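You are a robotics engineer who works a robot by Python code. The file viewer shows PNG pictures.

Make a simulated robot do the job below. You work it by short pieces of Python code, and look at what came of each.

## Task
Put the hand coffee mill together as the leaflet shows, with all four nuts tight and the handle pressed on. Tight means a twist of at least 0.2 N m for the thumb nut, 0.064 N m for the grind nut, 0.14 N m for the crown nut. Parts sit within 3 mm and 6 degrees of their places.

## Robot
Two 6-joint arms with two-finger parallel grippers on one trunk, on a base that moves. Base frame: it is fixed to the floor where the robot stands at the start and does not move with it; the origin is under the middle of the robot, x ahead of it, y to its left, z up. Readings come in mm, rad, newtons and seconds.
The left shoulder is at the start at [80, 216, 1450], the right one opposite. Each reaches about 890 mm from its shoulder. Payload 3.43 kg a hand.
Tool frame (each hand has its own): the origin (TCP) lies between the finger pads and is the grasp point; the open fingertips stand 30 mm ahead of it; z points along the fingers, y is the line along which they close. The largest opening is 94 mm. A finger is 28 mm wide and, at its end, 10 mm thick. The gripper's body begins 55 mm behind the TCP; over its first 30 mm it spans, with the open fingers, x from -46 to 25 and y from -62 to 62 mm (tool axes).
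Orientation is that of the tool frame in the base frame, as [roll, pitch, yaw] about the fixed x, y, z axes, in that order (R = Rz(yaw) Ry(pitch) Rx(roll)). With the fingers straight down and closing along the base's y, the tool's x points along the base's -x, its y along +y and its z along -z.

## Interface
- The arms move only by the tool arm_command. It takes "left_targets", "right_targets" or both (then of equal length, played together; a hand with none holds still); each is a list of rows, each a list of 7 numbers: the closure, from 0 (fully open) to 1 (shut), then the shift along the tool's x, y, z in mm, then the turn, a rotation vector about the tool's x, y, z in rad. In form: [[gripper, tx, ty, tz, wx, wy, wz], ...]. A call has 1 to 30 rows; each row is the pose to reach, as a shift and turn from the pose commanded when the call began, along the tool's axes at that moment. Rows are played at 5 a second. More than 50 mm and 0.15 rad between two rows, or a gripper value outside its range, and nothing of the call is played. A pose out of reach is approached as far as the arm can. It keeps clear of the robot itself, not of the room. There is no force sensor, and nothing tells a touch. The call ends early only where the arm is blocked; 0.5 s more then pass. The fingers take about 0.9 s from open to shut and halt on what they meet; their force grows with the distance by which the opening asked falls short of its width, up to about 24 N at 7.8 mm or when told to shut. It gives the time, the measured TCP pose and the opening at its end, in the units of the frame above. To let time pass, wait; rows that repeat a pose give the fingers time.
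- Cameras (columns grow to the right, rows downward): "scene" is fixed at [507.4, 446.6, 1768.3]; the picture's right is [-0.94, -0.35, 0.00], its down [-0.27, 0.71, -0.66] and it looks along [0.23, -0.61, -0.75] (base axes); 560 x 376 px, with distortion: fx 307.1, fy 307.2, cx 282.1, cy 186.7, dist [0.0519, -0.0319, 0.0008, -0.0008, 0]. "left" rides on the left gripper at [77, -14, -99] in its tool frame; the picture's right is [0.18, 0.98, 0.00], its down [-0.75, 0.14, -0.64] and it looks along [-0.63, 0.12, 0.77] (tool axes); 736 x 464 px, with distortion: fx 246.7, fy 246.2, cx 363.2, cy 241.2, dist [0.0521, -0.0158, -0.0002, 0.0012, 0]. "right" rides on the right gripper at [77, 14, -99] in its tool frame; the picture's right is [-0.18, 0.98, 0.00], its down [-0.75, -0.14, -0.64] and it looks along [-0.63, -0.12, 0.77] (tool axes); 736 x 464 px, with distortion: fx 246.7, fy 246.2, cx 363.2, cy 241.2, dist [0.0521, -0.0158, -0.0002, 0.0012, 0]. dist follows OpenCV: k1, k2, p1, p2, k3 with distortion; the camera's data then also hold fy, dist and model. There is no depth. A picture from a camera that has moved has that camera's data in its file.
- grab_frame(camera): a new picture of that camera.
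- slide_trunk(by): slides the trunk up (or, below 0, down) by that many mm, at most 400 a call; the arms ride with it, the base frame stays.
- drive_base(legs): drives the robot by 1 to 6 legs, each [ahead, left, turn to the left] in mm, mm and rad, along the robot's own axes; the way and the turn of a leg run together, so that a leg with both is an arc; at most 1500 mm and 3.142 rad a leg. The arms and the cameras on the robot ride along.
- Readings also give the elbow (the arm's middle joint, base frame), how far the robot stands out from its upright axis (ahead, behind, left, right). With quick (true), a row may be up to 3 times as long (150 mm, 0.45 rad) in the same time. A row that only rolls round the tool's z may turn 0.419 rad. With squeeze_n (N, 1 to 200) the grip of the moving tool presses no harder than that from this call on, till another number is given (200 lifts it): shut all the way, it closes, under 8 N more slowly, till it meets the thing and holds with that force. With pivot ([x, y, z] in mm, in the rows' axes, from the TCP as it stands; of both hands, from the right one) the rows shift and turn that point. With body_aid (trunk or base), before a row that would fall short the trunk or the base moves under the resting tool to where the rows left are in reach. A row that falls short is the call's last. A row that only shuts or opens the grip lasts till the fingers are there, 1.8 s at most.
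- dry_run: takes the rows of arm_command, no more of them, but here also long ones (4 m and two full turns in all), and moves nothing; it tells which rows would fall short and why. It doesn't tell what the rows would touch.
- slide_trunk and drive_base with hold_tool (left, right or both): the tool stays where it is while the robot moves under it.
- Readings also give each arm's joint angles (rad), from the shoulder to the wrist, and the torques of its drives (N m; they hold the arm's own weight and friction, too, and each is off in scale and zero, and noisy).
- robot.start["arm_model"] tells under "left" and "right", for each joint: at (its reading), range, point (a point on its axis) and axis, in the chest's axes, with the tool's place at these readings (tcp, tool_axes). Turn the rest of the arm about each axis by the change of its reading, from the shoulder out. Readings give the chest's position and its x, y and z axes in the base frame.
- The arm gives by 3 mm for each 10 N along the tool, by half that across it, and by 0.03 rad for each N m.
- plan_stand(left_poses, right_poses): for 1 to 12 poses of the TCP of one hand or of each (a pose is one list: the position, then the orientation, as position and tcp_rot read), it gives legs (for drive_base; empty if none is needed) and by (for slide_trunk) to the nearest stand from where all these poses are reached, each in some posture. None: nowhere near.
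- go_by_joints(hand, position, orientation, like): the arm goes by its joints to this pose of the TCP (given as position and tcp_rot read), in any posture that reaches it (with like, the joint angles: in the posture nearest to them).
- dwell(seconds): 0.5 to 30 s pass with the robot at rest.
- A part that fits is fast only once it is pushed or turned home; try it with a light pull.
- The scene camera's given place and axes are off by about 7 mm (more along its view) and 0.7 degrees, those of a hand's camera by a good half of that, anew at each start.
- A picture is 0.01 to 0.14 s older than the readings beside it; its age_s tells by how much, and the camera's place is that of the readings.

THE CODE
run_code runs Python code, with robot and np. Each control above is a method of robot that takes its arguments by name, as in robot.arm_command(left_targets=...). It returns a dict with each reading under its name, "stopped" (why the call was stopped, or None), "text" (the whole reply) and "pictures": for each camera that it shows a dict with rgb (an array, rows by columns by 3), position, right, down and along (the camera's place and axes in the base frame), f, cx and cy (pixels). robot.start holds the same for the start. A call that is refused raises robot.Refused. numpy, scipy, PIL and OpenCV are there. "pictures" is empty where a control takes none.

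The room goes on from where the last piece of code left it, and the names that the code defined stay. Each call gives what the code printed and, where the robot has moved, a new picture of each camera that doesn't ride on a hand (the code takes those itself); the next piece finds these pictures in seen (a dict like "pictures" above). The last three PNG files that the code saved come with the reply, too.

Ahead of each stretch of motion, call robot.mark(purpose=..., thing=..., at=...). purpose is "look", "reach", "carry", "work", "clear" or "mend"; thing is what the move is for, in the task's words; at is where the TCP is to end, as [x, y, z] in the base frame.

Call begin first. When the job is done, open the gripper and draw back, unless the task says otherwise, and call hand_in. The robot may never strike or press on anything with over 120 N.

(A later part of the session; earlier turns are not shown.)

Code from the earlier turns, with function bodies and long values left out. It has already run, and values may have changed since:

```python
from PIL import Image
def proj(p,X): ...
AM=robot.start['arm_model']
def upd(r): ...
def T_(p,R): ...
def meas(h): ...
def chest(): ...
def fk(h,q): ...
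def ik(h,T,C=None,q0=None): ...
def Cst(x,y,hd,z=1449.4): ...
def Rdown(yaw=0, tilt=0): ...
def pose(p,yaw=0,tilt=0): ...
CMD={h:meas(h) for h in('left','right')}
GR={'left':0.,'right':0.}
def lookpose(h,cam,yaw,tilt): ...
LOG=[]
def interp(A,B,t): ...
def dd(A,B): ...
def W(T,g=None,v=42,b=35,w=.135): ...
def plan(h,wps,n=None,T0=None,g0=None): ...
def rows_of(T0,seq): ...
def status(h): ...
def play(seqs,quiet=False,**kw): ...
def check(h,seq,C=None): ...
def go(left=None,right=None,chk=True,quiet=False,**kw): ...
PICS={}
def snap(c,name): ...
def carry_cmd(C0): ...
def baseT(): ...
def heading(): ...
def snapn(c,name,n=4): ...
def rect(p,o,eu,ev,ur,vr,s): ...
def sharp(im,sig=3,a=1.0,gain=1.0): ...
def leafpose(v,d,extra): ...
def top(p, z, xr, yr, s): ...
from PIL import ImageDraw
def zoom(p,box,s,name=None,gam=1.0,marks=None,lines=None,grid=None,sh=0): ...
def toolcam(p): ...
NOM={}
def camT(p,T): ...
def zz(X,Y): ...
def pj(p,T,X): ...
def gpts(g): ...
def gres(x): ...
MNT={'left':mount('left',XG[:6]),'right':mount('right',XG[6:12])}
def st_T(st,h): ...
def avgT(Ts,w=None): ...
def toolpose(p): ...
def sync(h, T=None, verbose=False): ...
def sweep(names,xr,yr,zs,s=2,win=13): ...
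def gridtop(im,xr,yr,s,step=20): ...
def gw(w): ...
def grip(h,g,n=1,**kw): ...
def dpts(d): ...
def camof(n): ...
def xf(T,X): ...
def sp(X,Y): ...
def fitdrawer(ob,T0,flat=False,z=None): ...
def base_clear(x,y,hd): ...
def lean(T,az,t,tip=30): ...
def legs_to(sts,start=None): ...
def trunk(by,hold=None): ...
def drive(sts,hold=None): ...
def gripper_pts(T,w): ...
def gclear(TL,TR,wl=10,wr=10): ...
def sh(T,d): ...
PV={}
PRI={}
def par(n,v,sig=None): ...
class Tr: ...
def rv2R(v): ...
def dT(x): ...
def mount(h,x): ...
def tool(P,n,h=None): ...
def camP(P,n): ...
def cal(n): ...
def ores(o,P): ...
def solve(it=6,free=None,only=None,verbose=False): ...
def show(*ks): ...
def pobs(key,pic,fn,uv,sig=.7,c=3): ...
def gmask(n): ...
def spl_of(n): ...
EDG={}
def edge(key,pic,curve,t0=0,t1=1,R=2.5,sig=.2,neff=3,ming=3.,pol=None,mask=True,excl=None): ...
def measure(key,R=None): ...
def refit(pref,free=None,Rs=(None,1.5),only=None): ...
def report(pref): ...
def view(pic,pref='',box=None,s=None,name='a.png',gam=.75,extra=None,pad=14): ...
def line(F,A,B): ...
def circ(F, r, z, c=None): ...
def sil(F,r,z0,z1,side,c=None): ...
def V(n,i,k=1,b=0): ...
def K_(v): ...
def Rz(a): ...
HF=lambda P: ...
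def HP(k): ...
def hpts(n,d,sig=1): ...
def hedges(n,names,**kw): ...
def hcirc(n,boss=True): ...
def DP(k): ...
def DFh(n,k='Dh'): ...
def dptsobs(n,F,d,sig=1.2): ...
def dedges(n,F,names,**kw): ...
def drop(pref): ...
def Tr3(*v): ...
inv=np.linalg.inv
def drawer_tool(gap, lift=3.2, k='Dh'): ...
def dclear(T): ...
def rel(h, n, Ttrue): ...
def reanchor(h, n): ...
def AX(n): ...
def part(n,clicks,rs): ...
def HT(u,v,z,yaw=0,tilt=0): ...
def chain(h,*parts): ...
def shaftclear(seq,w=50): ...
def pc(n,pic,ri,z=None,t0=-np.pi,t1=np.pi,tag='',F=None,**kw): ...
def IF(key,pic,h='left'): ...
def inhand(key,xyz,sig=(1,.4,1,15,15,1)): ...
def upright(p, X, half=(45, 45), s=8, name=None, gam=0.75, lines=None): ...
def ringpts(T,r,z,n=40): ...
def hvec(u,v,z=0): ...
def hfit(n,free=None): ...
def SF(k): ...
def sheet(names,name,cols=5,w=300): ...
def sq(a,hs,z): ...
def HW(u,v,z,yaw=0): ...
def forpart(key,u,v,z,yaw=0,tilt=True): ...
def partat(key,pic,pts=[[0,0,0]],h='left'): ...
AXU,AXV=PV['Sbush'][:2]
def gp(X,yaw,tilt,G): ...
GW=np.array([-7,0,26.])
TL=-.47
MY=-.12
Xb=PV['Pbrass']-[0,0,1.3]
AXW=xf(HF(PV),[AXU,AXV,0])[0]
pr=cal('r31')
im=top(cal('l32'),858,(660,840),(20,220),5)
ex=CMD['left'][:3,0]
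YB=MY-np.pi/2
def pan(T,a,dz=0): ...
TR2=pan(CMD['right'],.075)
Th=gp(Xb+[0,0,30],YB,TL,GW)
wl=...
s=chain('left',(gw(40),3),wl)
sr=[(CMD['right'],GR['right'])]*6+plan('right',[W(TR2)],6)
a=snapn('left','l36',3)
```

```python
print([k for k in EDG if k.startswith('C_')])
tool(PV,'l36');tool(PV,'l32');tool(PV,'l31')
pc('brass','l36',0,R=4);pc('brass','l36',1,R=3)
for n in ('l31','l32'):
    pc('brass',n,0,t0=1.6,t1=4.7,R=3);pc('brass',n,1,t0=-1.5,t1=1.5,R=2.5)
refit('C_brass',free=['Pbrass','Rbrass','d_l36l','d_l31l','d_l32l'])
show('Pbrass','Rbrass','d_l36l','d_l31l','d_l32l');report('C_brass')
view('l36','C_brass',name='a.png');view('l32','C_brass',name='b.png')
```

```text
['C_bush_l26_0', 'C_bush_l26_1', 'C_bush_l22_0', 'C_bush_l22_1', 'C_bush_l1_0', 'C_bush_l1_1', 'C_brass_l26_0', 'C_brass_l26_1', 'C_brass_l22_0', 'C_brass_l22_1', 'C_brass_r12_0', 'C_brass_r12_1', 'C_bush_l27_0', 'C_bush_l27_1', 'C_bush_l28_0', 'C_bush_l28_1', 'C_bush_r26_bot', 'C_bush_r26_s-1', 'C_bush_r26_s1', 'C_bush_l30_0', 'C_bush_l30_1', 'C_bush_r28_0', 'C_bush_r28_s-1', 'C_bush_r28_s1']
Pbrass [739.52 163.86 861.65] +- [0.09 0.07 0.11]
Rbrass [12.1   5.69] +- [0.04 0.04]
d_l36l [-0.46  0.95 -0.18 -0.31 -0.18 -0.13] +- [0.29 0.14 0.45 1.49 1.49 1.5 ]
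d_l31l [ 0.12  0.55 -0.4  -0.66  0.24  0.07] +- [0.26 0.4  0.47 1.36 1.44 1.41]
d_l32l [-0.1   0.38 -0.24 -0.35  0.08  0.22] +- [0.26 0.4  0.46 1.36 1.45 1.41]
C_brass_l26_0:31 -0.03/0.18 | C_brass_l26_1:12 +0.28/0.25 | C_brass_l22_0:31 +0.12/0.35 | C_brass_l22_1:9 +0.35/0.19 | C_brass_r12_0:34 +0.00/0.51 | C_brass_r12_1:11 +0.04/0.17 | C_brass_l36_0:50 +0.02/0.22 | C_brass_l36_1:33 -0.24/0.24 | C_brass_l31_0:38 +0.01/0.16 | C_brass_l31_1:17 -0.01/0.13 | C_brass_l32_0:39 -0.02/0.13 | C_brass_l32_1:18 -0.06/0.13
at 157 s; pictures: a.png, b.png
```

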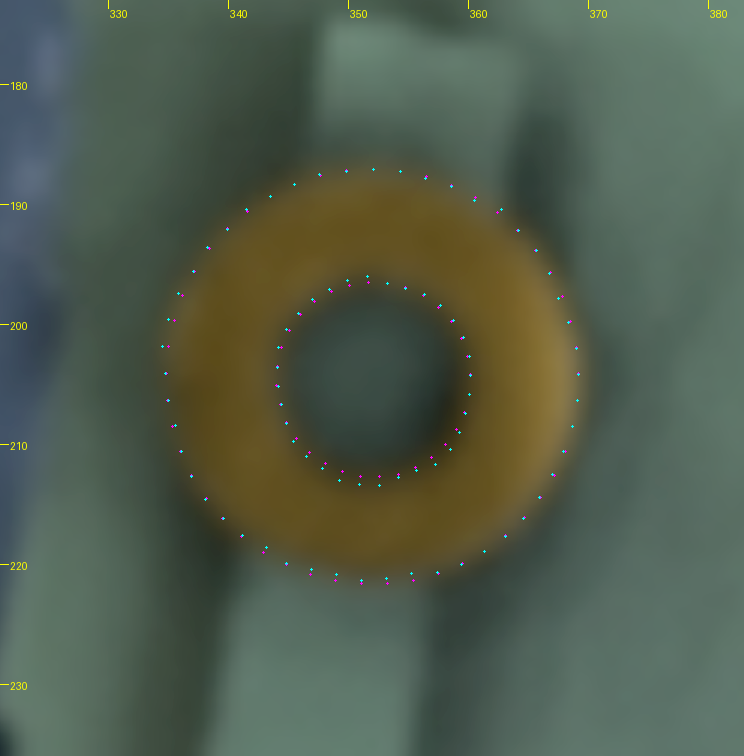

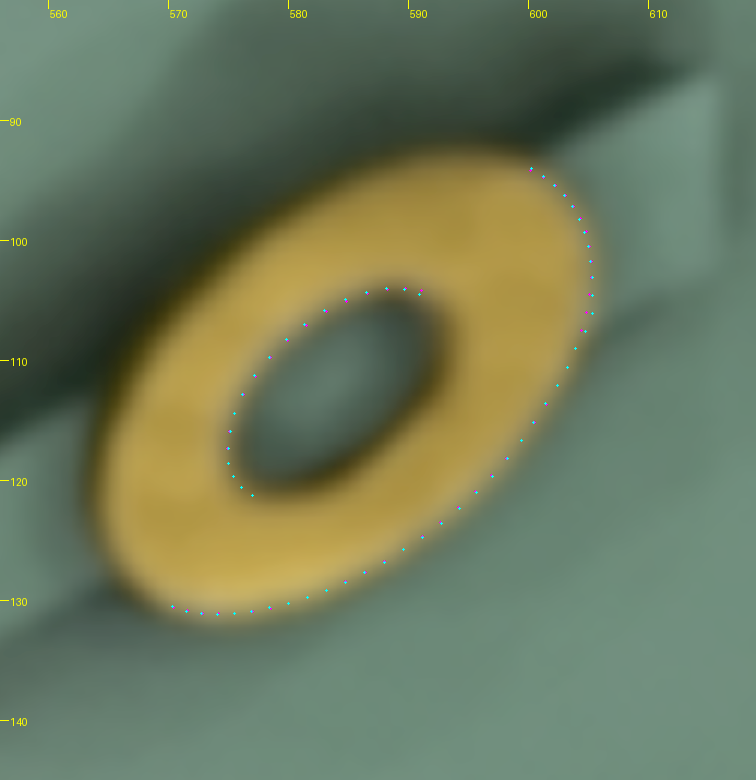

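```python
reanchor('left','l36')
Xb=PV['Pbrass']-[0,0,1.5];Tg=gp(Xb,YB,TL,GW)
play({'left':chain('left',[W(sh(Tg,[0,0,8]),g=gw(36),v=14,b=3),W(Tg,g=gw(34),v=6)],(1.0,1))})
a=snapn('left','l37',3);tool(PV,'l37')
inhand('Ibrass',[0,0,0]);
def grabbed(key,pic,X,yaw=0,sig=(1,.4,1,15,15,1),h='left'):
    # part frame (z up) as it lay, expressed in the tool
    D=inv(tool(PV,pic,h))@T_(X,Rz(yaw)[:3,:3]);NOM[key]=D;par(key,np.zeros(6),list(sig));PV[key]=np.zeros(6);PRI[key]=(np.zeros(6),np.array(sig,float))
NOM={}
def JF(key,pic,h='left'): return lambda P:tool(P,pic,h)@NOM[key]@dT(P[key])
pc('brass','l37',0,R=3,mask=False,t0=-np.pi,t1=np.pi);pc('brass','l37',1,R=3,mask=False)
refit('C_brass_l37',free=['d_l37l']);show('d_l37l');report('C_brass_l37')
print(xf(inv(tool(PV,'l37')),PV['Pbrass']))
view('l37','C_brass',name='a.png',pad=30)
```

```text
t 159.1 left p=[737.8 157.3 887.8] dp=[-1.06 -1.07  1.3 ] dr=[ 4.25  1.81 -1.62] w=23.2 q=[ 0.69  0.27  0.    1.17 -0.44 -1.25 -1.95] chest z 1486.1
d_l37l [-0.78  0.84 -0.75 -0.16 -0.14 -0.04] +- [0.26 0.09 0.4  1.5  1.5  1.5 ]
C_brass_l37_0:40 -0.08/0.42 | C_brass_l37_1:40 +0.22/0.32
[[-5.96 -0.09 26.14]]
at 159 s; pictures: scene, a.png
```

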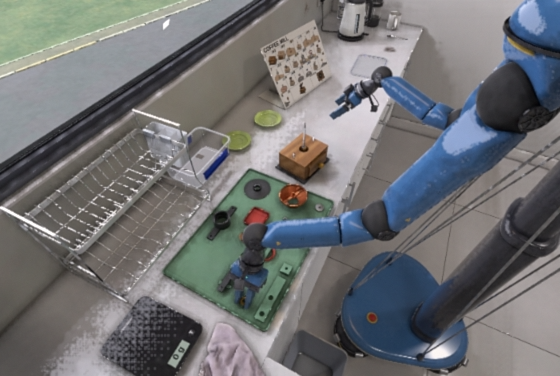

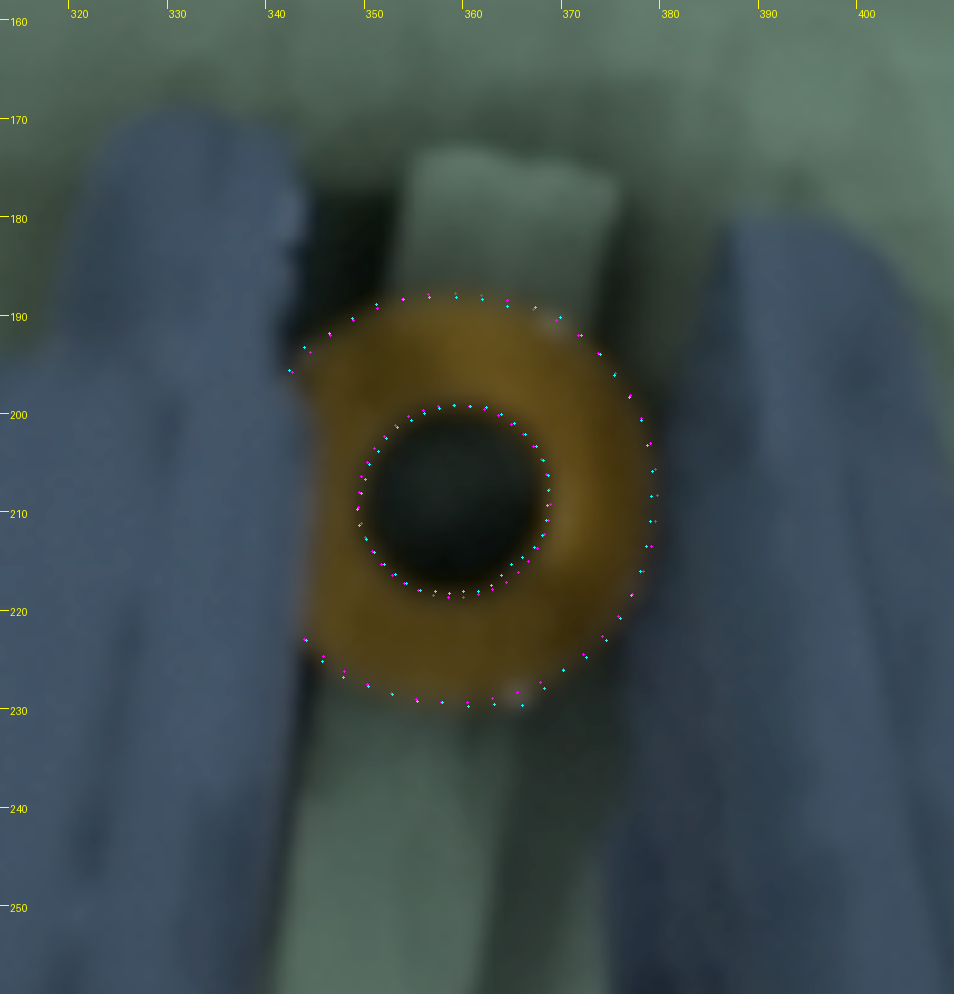

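```python
HY=PV['H'][3]/1000
def put(key,u,v,z,yaw=0,fit=True):
    x=PV[key].copy()
    if not fit: x[3:]=0
    return HW(u,v,z,yaw)@inv(NOM[key]@dT(x))
def pat(key,pic,pts=[[0,0,0]],h='left'):
    T=inv(HF(PV))@JF(key,pic,h)(PV);print(key,pic,xf(T,pts).round(2).tolist(),'tilt',(T[:2,2]*1000).round(0),'yaw',round(np.arctan2(T[1,0],T[0,0]),3));return xf(T,pts)
def look(nl,nr,n=3,fitl=True):
    a=snapn('left',nl,n);b=snapn('right',nr,4);b['same']={'left':nl+'l'};tool(PV,nl);tool(PV,nr)
    return a,b
grabbed('Ibrass','l37',PV['Pbrass'],MY,sig=(.7,.7,.7,25,25,1))
reanchor('left','l37');T0=CMD['left'].copy()
yw=MY+(-2.75-YB)-HY
wl=[W(sh(T0,[0,0,25]),v=12,b=10),W(gp([790,-60,975],-1.95,TL,GW),b=110),W(put('Ibrass',AXU+5,AXV+60,152,yw+.1),b=30),W(put('Ibrass',AXU,AXV,150,yw),b=6,v=30),W(put('Ibrass',AXU,AXV,139,yw),v=8)]
s=plan('left',wl);print(len(s),check('left',s))
robot.mark(purpose='carry',thing='brass washer',at=[float(x) for x in put('Ibrass',AXU,AXV,14.5,yw)[:3,3]])
go(left=wl)
a,b=look('l38','r33');hfit('r33')
zoom(a,(0,0,736,464),1.6,'a.png')
upright(cal('r33'),xf(HF(PV),[1,0,125])[0],(35,35),10,'b.png')
```

```text
21 (np.float64(2.1108603680916934e-11), 0, array([-0.51,  0.56,  0.  ,  1.39, -0.46, -1.76, -2.04]))
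t 163.8 left p=[ 748.5 -451.7 1101.8] dp=[-1.65  2.2   1.92] dr=[-1.81 -3.2   0.54] w=23.2 q=[-0.51  0.55  0.    1.41 -0.46 -1.77 -2.04] chest z 1486.1
at 164 s; pictures: scene, a.png, b.png
```

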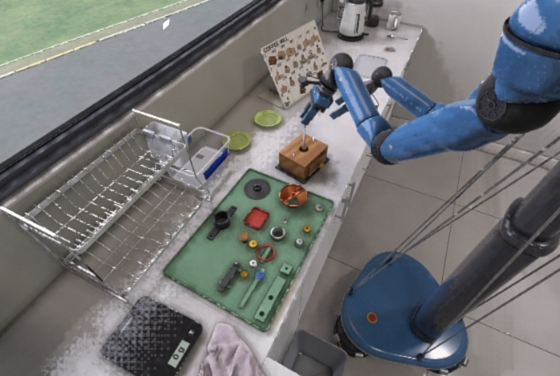

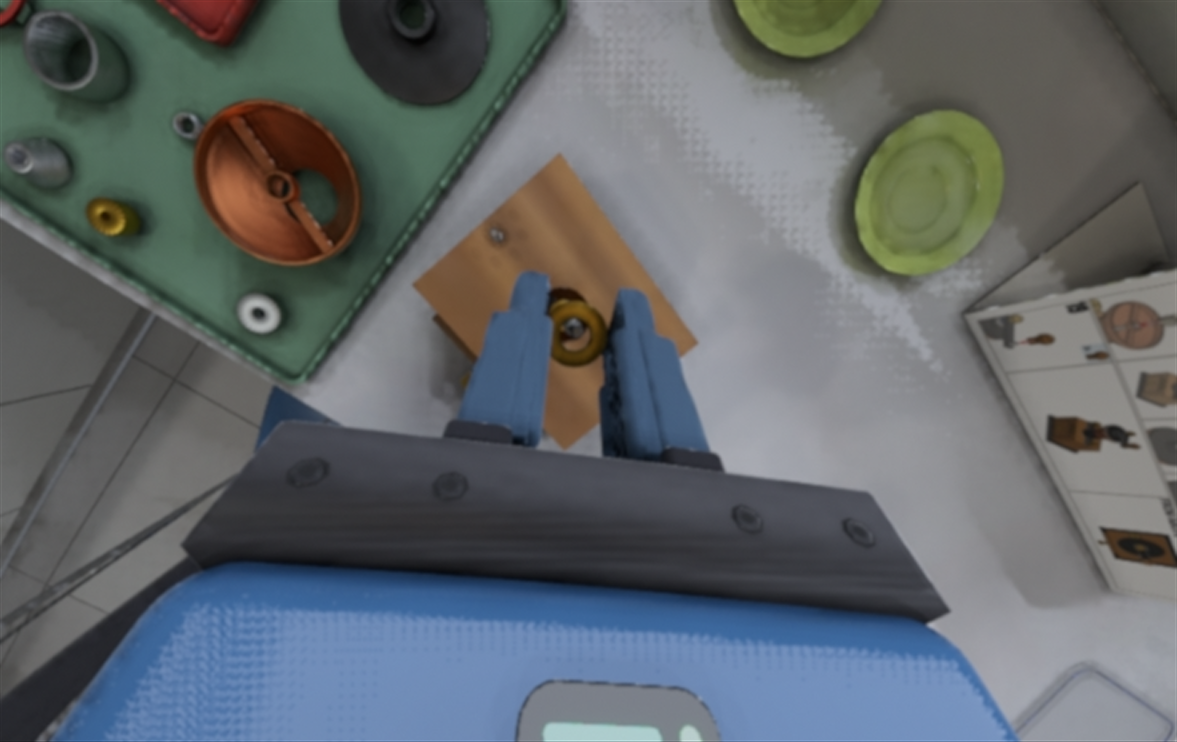

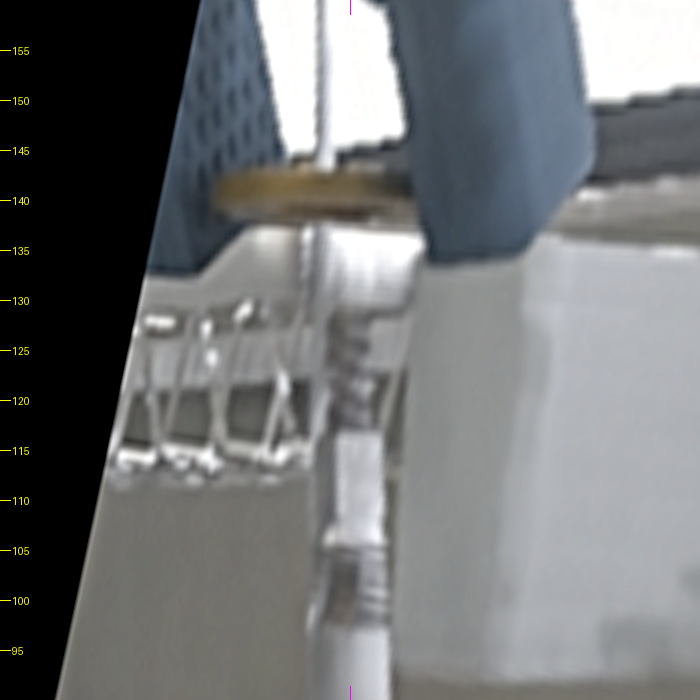

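```python
hfit('l38')
par('Stop',[AXU,AXV,129.5],[.7,.7,.7]);par('Rtop',[2.4],[.3])
F=JF('Ibrass','l38')
pc('brass','l38',0,F=F,R=2.5,mask=False,excl=None);pc('brass','l38',1,F=F,R=2.5,mask=False)
edge('St_l38','l38',circ(SF('Stop'),V('Rtop',0),K_(0)),-np.pi,np.pi,R=2.5,mask=False)
for sd in (1,-1): edge(f'St_r32_{sd}','r32',sil(SF('Stop'),V('Rshaft',0),K_(-34),K_(-75),sd),R=2,mask=False,ming=1.5)
refit(('C_brass_l38','St_'),free=['Ibrass','Stop','Rtop','d_l38l'])
show('Ibrass','Stop','Rtop','d_l38l');report('C_brass_l38');report('St_');report('He_l38');pat('Ibrass','l38')
C=camP(PV,'l38')
view('l38','C_brass',name='a.png',extra=[circ(SF('Stop'),V('Rtop',0),K_(0))(PV,C,np.linspace(0,6.2,16))])
upright(cal('r33'),xf(HF(PV),[1,0,130])[0],(25,20),16,'b.png',lines=[xf(F(PV),[[12.1*np.cos(t),12.1*np.sin(t),0] for t in np.linspace(0,6.28,60)]),xf(SF('Stop')(PV),[[0,0,0],[0,0,-10],[0,0,-20]])])
```

```text
Ibrass [-0.16 -0.08 -0.04 -0.41  4.43 -0.  ] +- [ 0.09  0.09  0.68 18.92 15.93  1.  ]
Stop [  1.05   0.36 129.67] +- [0.13 0.24 0.69]
Rtop [2.22] +- [0.1]
d_l38l [-0.42  0.63 -0.44 -2.57  0.52 -1.33] +- [0.24 0.17 0.34 1.08 1.27 1.16]
C_brass_l38_0:39 +0.03/0.48 | C_brass_l38_1:39 -0.02/0.49
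St_l38:15 +0.08/0.66 | St_r32_1:35 -0.01/0.26 | St_r32_-1:36 -0.47/0.72
He_l38_FR-FL:19 -0.03/0.22 | He_l38_FR-BR:13 -0.01/0.27 | He_l38_FL-BL:50 +0.08/0.13 | He_l38_BR-BL:50 +0.17/0.16
Ibrass l38 [[-0.52, 1.81, 139.85]] tilt [-3. -2.] yaw -0.852
at 164 s; pictures: a.png, b.png
```

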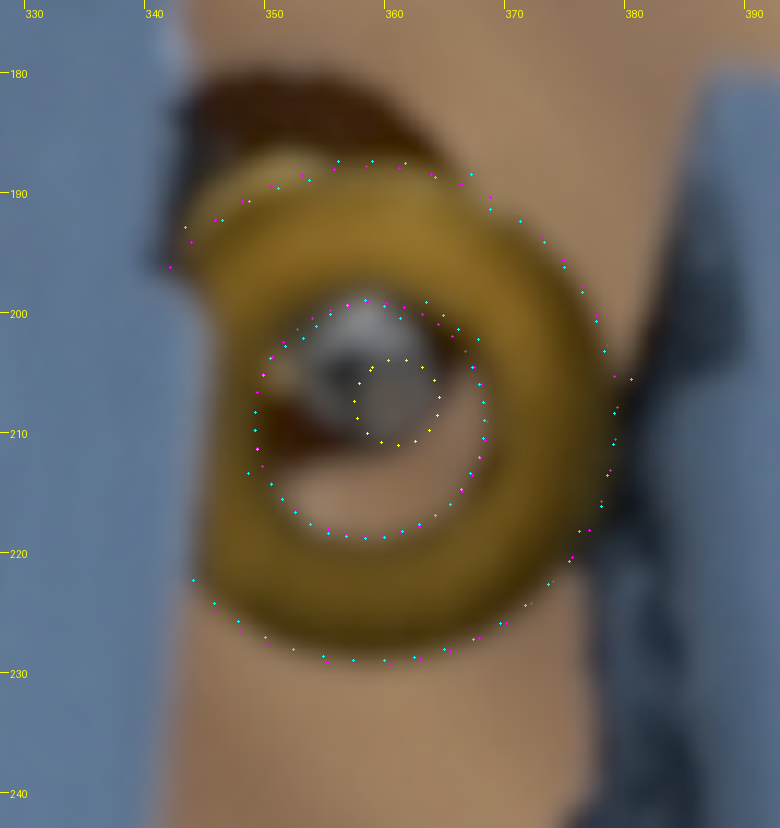

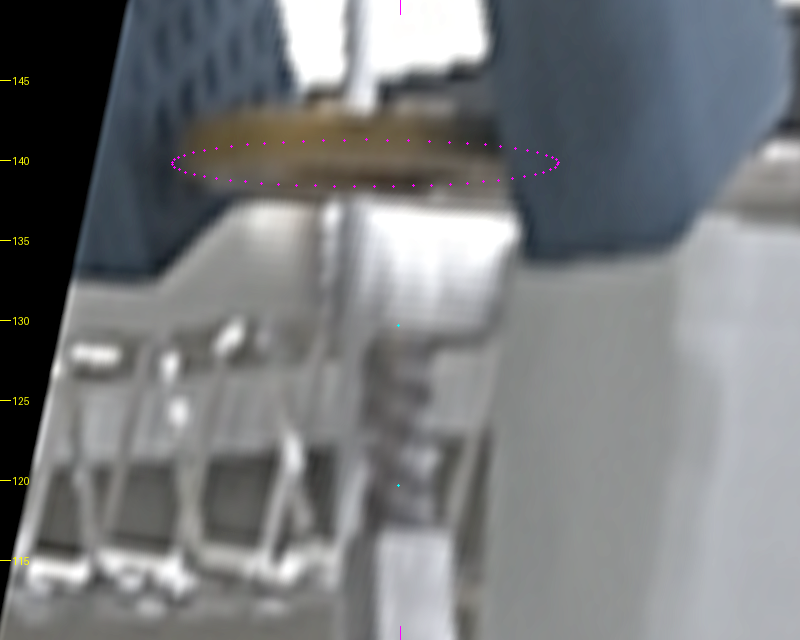

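```python
def shift_to(key,pic,u,v,dz,h='left',pt=(0,0,0)):
    # present command, shifted so that the held part's point lands on (u,v) of the housing
    X=xf(JF(key,pic,h)(PV),[pt])[0];e=xf(HF(PV),[u,v,0])[0]-X
    return sh(CMD[h],[e[0],e[1],dz])
reanchor('left','l38')
T1=shift_to('Ibrass','l38',1.05,.3,-6);T2=shift_to('Ibrass','l38',1.05,.15,-90)
go(left=[W(T1,v=4,b=2),W(sh(T1,[0,0,-35]),v=9),W(T2,v=14)])
a,b=look('l39','r34');hfit('r34');hfit('l39');pat('Ibrass','l39')
zoom(a,(250,120,470,330),5,'a.png',gam=.7)
upright(cal('r34'),xf(HF(PV),[1,0,45])[0],(30,35),12,'b.png')
```

```text
t 166.4 left p=[ 752.2 -453.  1010. ] dp=[ 2.03  0.86 -0.74] dr=[1.34 1.91 0.32] w=23.2 q=[-0.51  0.53  0.    1.17 -0.45 -1.53 -1.92] chest z 1486.1
Ibrass l39 [[3.66, 0.66, 49.48]] tilt [-1. -3.] yaw -0.851
at 166 s; pictures: scene, a.png, b.png
```

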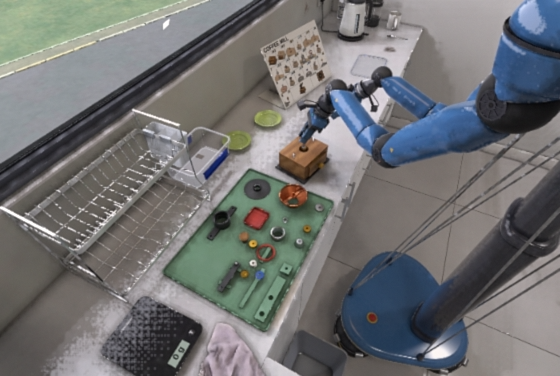

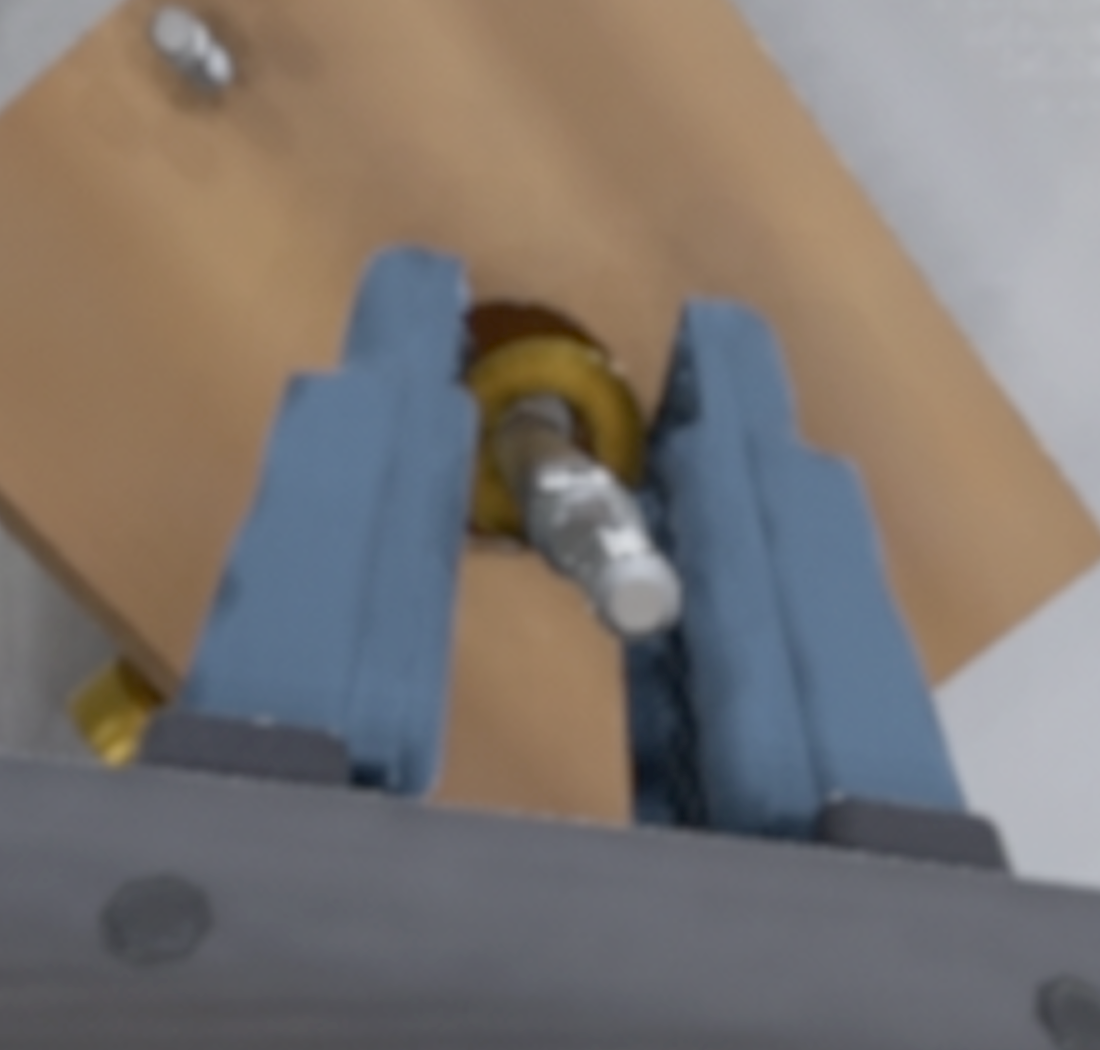

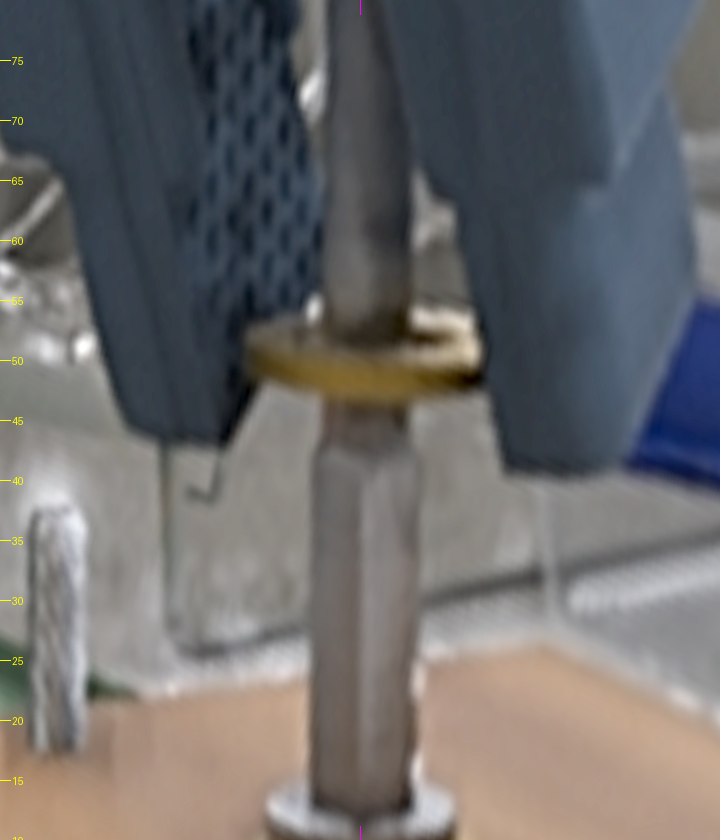

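```python
F=JF('Ibrass','l39');par('Tbrass',[3.],[.5])
edge('Cw_r34_bot','r34',circ(F,V('Rbrass',0),lambda P:-P['Tbrass'][0]),-1.2,1.0,R=3,mask=False)
edge('Cw_r34_top','r34',circ(F,V('Rbrass',0),K_(0)),-1.2,.9,R=3,mask=False)
edge('Cw_l39_o','l39',circ(F,V('Rbrass',0),K_(0)),-np.pi,np.pi,R=2,mask=False)
PV['Ibrass'][2]=1.5
refit('Cw_',free=['Ibrass','Tbrass','d_l39l','d_r34r']);show('Ibrass','Tbrass','d_l39l','d_r34r');report('Cw_');report('He_l39');pat('Ibrass','l39')
upright(cal('r34'),xf(HF(PV),[1,0,50])[0],(25,15),16,'b.png',lines=[xf(F(PV),[[r*np.cos(t),r*np.sin(t),0] for t in np.linspace(0,6.28,60) for r in (12.1,5.8)])])
view('l39','Cw_',name='a.png')
for l in LOG[-6:]:
    M=st_T(l['st'],'left');print(l['st']['time'],(M[:3,3]-l['cmd']['left'][:3,3]).round(1),np.array(l['st']['left_joint angles']).round(2))
```

```text
Ibrass [-0.31  0.08  1.77 -0.3  18.22  0.  ] +- [ 0.07  0.06  0.26 11.77 11.64  1.  ]
Tbrass [2.75] +- [0.14]
d_l39l [ 0.09  1.74 -1.35 -0.03 -0.55 -0.58] +- [0.15 0.16 0.21 1.34 1.42 1.07]
d_r34r [-0.04  0.51 -0.27  0.04 -0.33 -0.01] +- [0.3  0.28 0.4  1.25 1.08 1.16]
Cw_r34_bot:26 +0.01/0.24 | Cw_r34_top:22 +0.05/0.46 | Cw_l39_o:37 +0.21/0.72
He_l39_FR-FL:17 -0.09/0.19 | He_l39_FR-BR:7 -0.20/0.03 | He_l39_FL-BL:50 +0.06/0.11 | He_l39_BR-BL:50 +0.02/0.22
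Ibrass l39 [[3.7, 0.81, 51.49]] tilt [  9. -13.] yaw -0.851
148.9 [-1.4 -0.4  1.5] [-0.35  0.68  0.    1.12  0.   -1.8  -0.41]
150.6 [ 0.2 -0.8  1.8] [-0.34  0.68  0.    1.06  0.   -1.74 -0.41]
156.9 [ 0.7 -1.5  2.6] [ 0.69  0.26  0.    1.29 -0.43 -1.34 -1.99]
159.1 [-1.1 -1.1  1.3] [ 0.69  0.27  0.    1.17 -0.44 -1.25 -1.95]
163.8 [-1.7  2.2  1.9] [-0.51  0.55  0.    1.41 -0.46 -1.77 -2.04]
166.4 [ 2.   0.9 -0.7] [-0.51  0.52  0.    1.17 -0.45 -1.53 -1.92]
at 166 s; pictures: b.png, a.png
```

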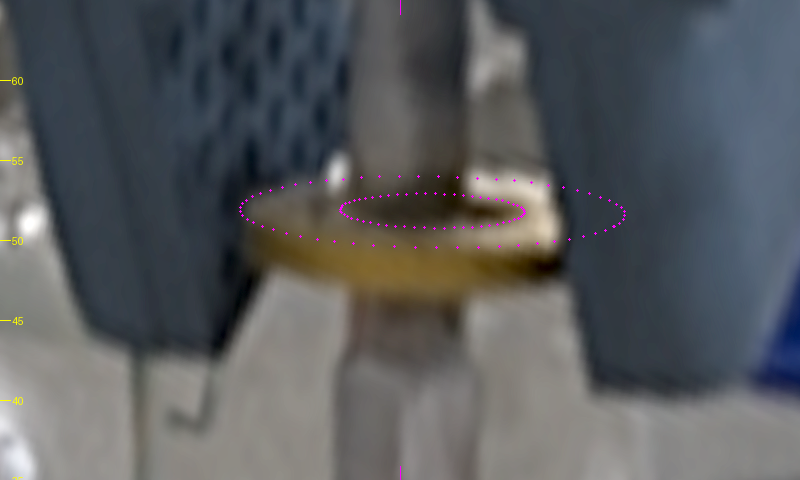

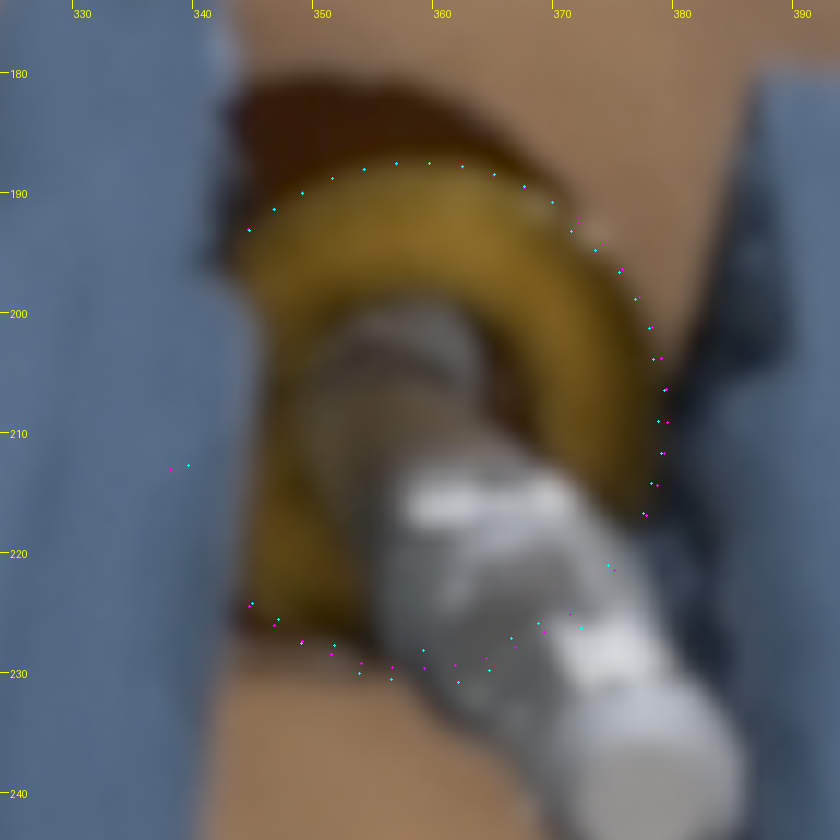

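```python
reanchor('left','l39')
T1=shift_to('Ibrass','l39',1.06,.1,-2);T2=shift_to('Ibrass','l39',1.06,.1,-36.8)
go(left=[W(T1,v=2.5,b=1),W(sh(T1,[0,0,-9]),v=4),W(T2,v=7)])
a,b=look('l40','r35');hfit('r35');hfit('l40');pat('Ibrass','l40')
zoom(a,(250,120,500,360),4.5,'a.png',gam=.7)
upright(cal('r35'),xf(HF(PV),[1,0,30])[0],(30,35),12,'b.png')
```

```text
t 169.0 left p=[ 747.1 -455.3  972.8] dp=[-3.03 -1.13 -0.98] dr=[-1.3  -2.42  0.02] w=23.2 q=[-0.52  0.52  0.    1.06 -0.46 -1.43 -1.87] chest z 1486.1
Ibrass l40 [[0.38, -1.55, 15.45]] tilt [  5. -15.] yaw -0.85
at 169 s; pictures: scene, a.png, b.png
```

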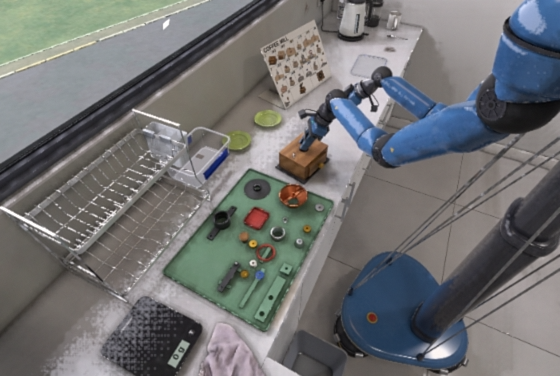

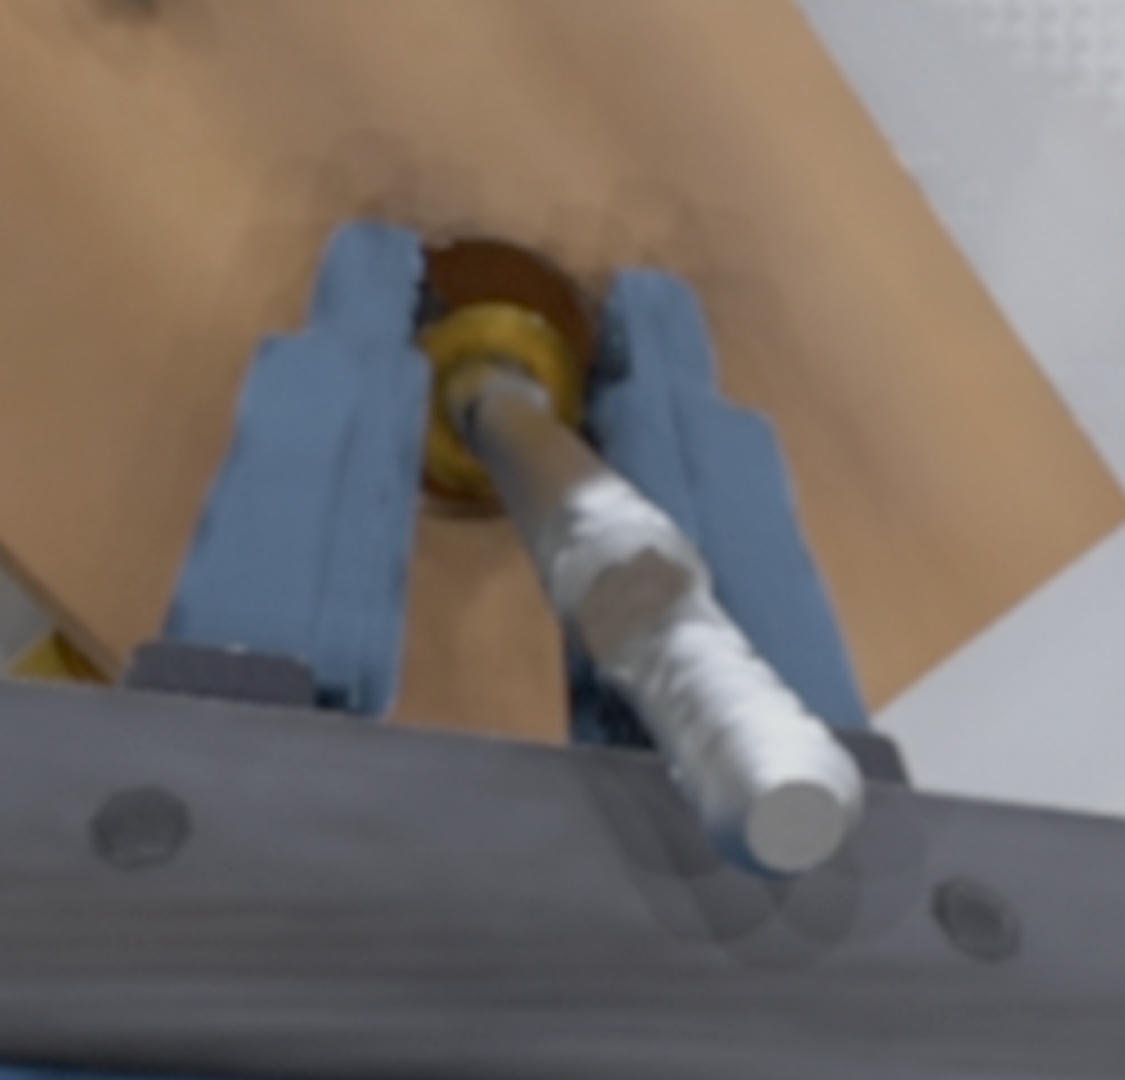

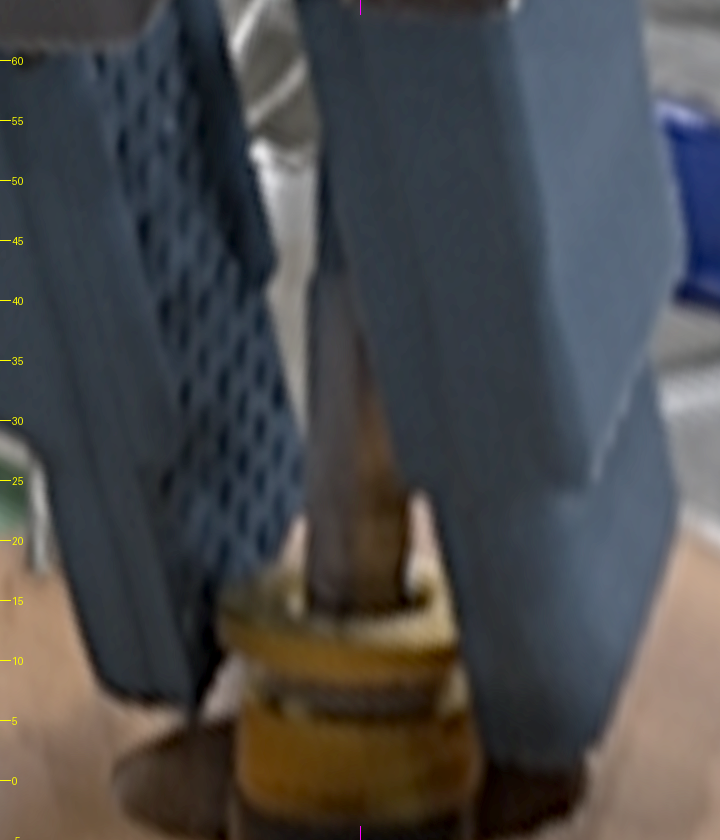

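```python
def crops(X,r,names=None,name='a.png',px=330,gam=.7,maxn=10,maxd=420):
    L=[]
    for n in (names or PICS):
        if n[0] not in 'lr': continue
        q=camT(PICS[n],camP(PV,n)) if ('d_'+n+n[0]) in PV else PICS[n]
        d=np.array(X)-q['position']
        if d@q['along']<.3*np.linalg.norm(d) or np.linalg.norm(d)>maxd: continue
        uv=np.ravel(proj(q,X))
        if not(5<uv[0]<731 and 5<uv[1]<(290 if 150<uv[0]<570 else 420)): continue
        P=proj(q,np.array(X)+r*np.vstack([np.eye(3),-np.eye(3)]));h=np.abs(P-uv).max()
        L.append((-h,n,uv))
    L.sort(key=lambda t:t[0]);L=L[:maxn] if names is None else L
    cols=min(5,len(L));S=Image.new('RGB',(cols*px,((len(L)+cols-1)//cols)*px));dr=ImageDraw.Draw(S)
    for k,(h,n,uv) in enumerate(L):
        h=int(-h)+1;I=zoom(PICS[n],(uv[0]-h,uv[1]-h,uv[0]+h,uv[1]+h),px/(2*h),gam=gam,sh=.4);S.paste(I,((k%cols)*px,(k//cols)*px));dr.text(((k%cols)*px+3,(k//cols)*px+3),n,fill=(255,255,0))
    S.save(name)
crops(PV['Pspring']-[0,0,3],16,name='a.png');crops(PV['Pcone']-[0,0,8],22,name='b.png');crops(PV['Phopper']-[0,0,12],60,name='c.png')
```

```text
at 169 s; pictures: a.png, b.png, c.png
```

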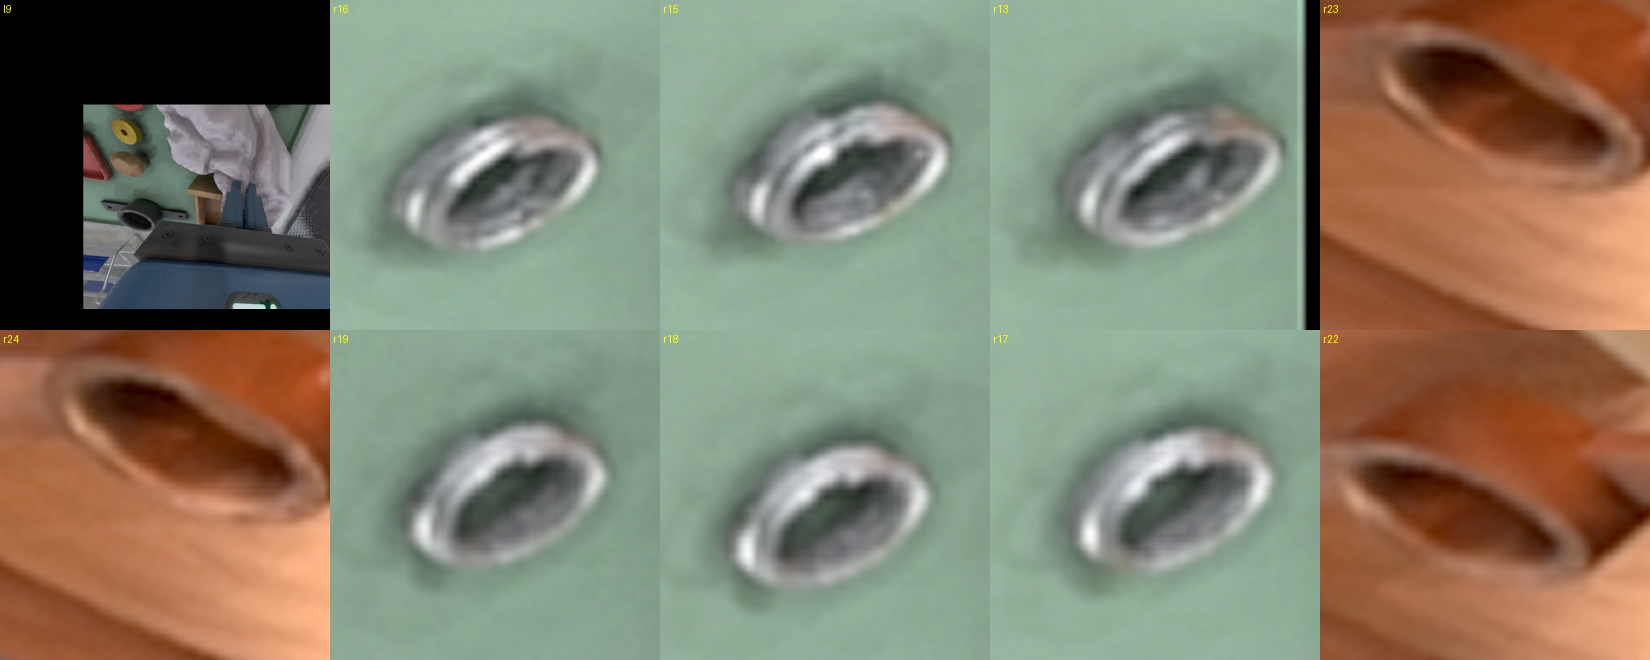

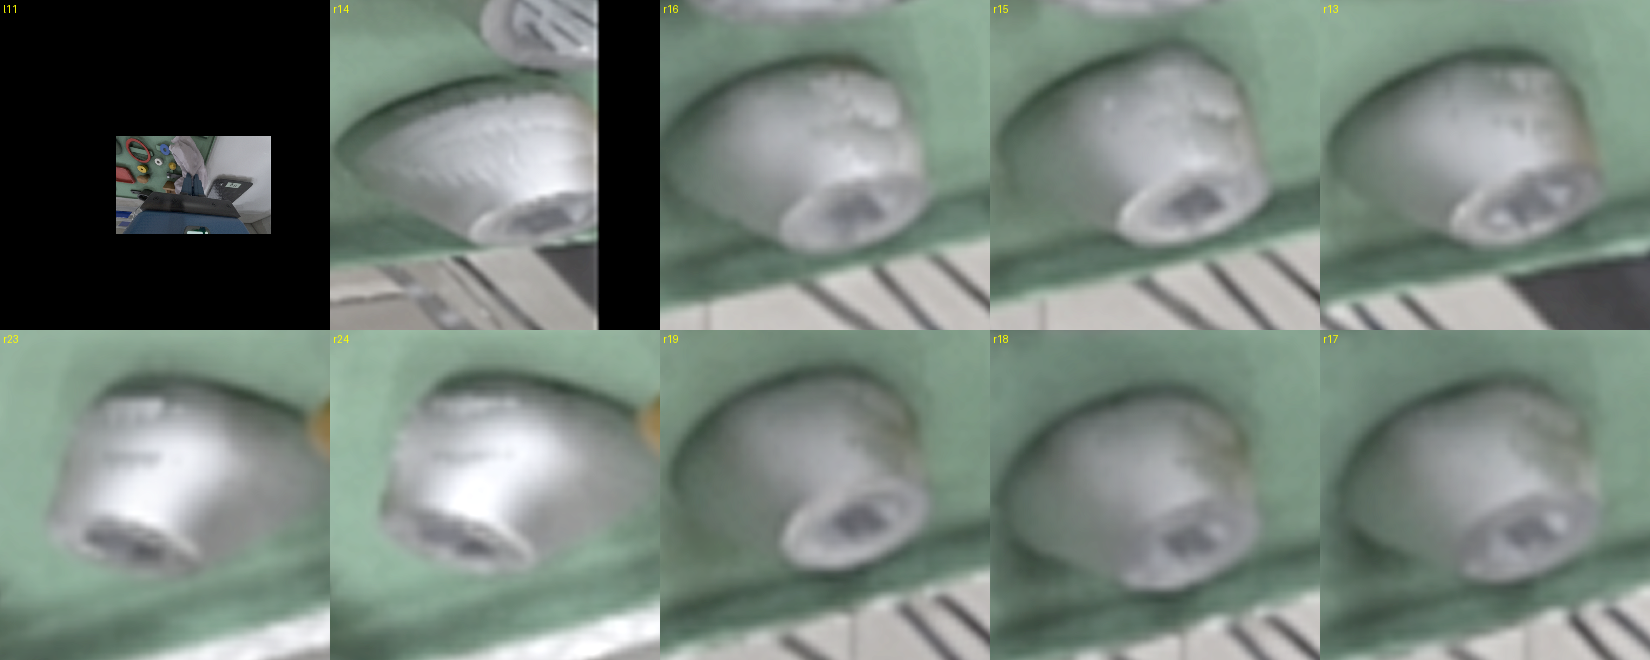

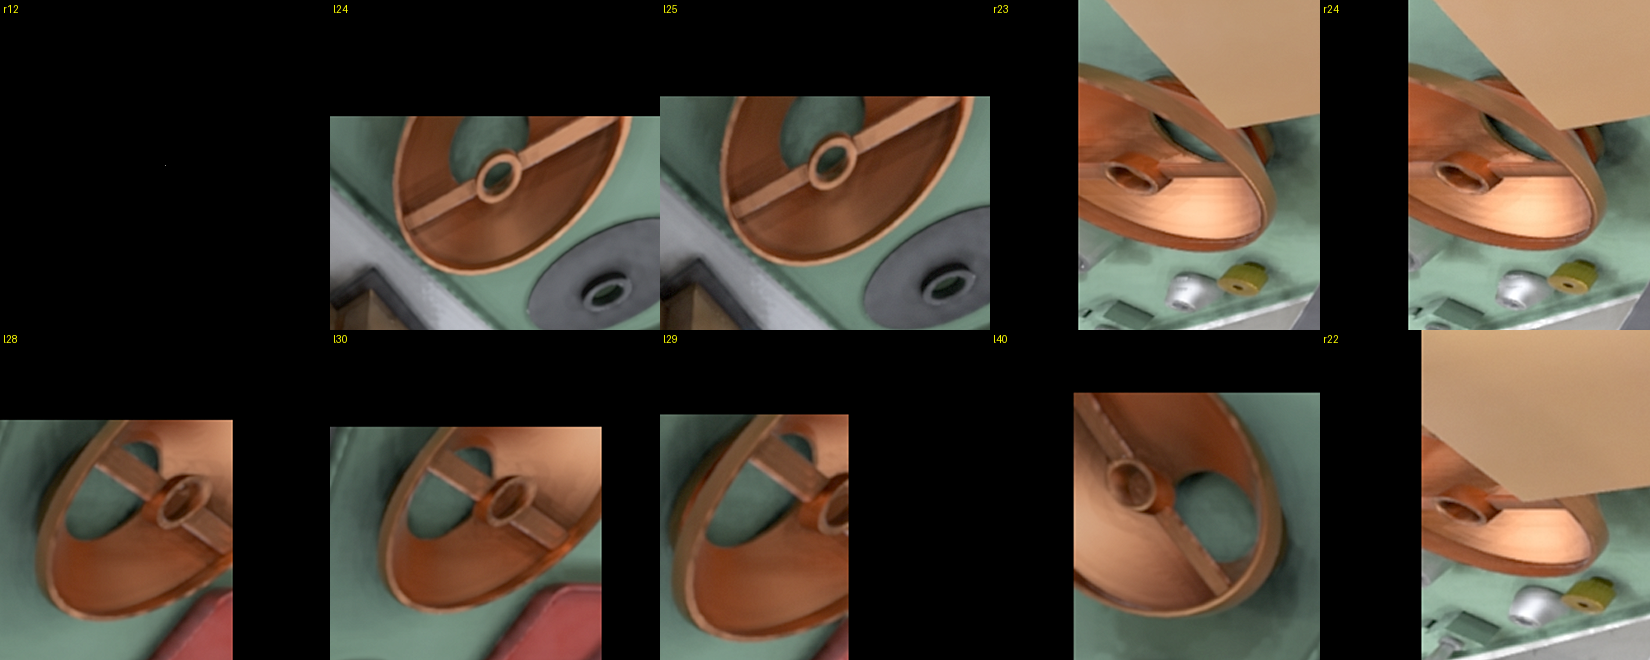

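```python
par('Qhopper',[52,50,0.],[5,5,5])  # rim outer, inner, z rel. hub top
Fh=AX('Phopper')
for n in ('l38','l33','l39','l25','l30'):
    tool(PV,n)
ims=[]
for n in ('l38','l33','l25'):
    q=cal(n);L=[proj(q,xf(Fh(PV),[[r*np.cos(t),r*np.sin(t),0] for t in np.linspace(0,6.28,80)])) for r in (11,52)]
    al=np.vstack(L);ims.append(zoom(PICS[n],(*(al.min(0)-15),*(al.max(0)+15)),3.2,None,gam=.7,lines=L))
def hcat(ims,name):
    S=Image.new('RGB',(sum(i.width for i in ims),max(i.height for i in ims)));x=0
    for i in ims:S.paste(i,(x,0));x+=i.width
    S.save(name)
hcat(ims,'a.png')
ims=[]
for n in ('l38','r16','r19','l1','l31'):
    tool(PV,n);q=cal(n);L=[proj(q,xf(AX('Pspring')(PV),[[r*np.cos(t),r*np.sin(t),z] for t in np.linspace(0,6.28,40)])) for r,z in ((8.5,0),(8.5,-7.5))]
    al=np.vstack(L);w=np.ptp(al,axis=0).max()+12;c=al.mean(0);ims.append(zoom(PICS[n],(*(c-w/2),*(c+w/2)),330/w,None,gam=.7,lines=L))
hcat(ims,'b.png')
```

```text
at 169 s; pictures: a.png, b.png
```

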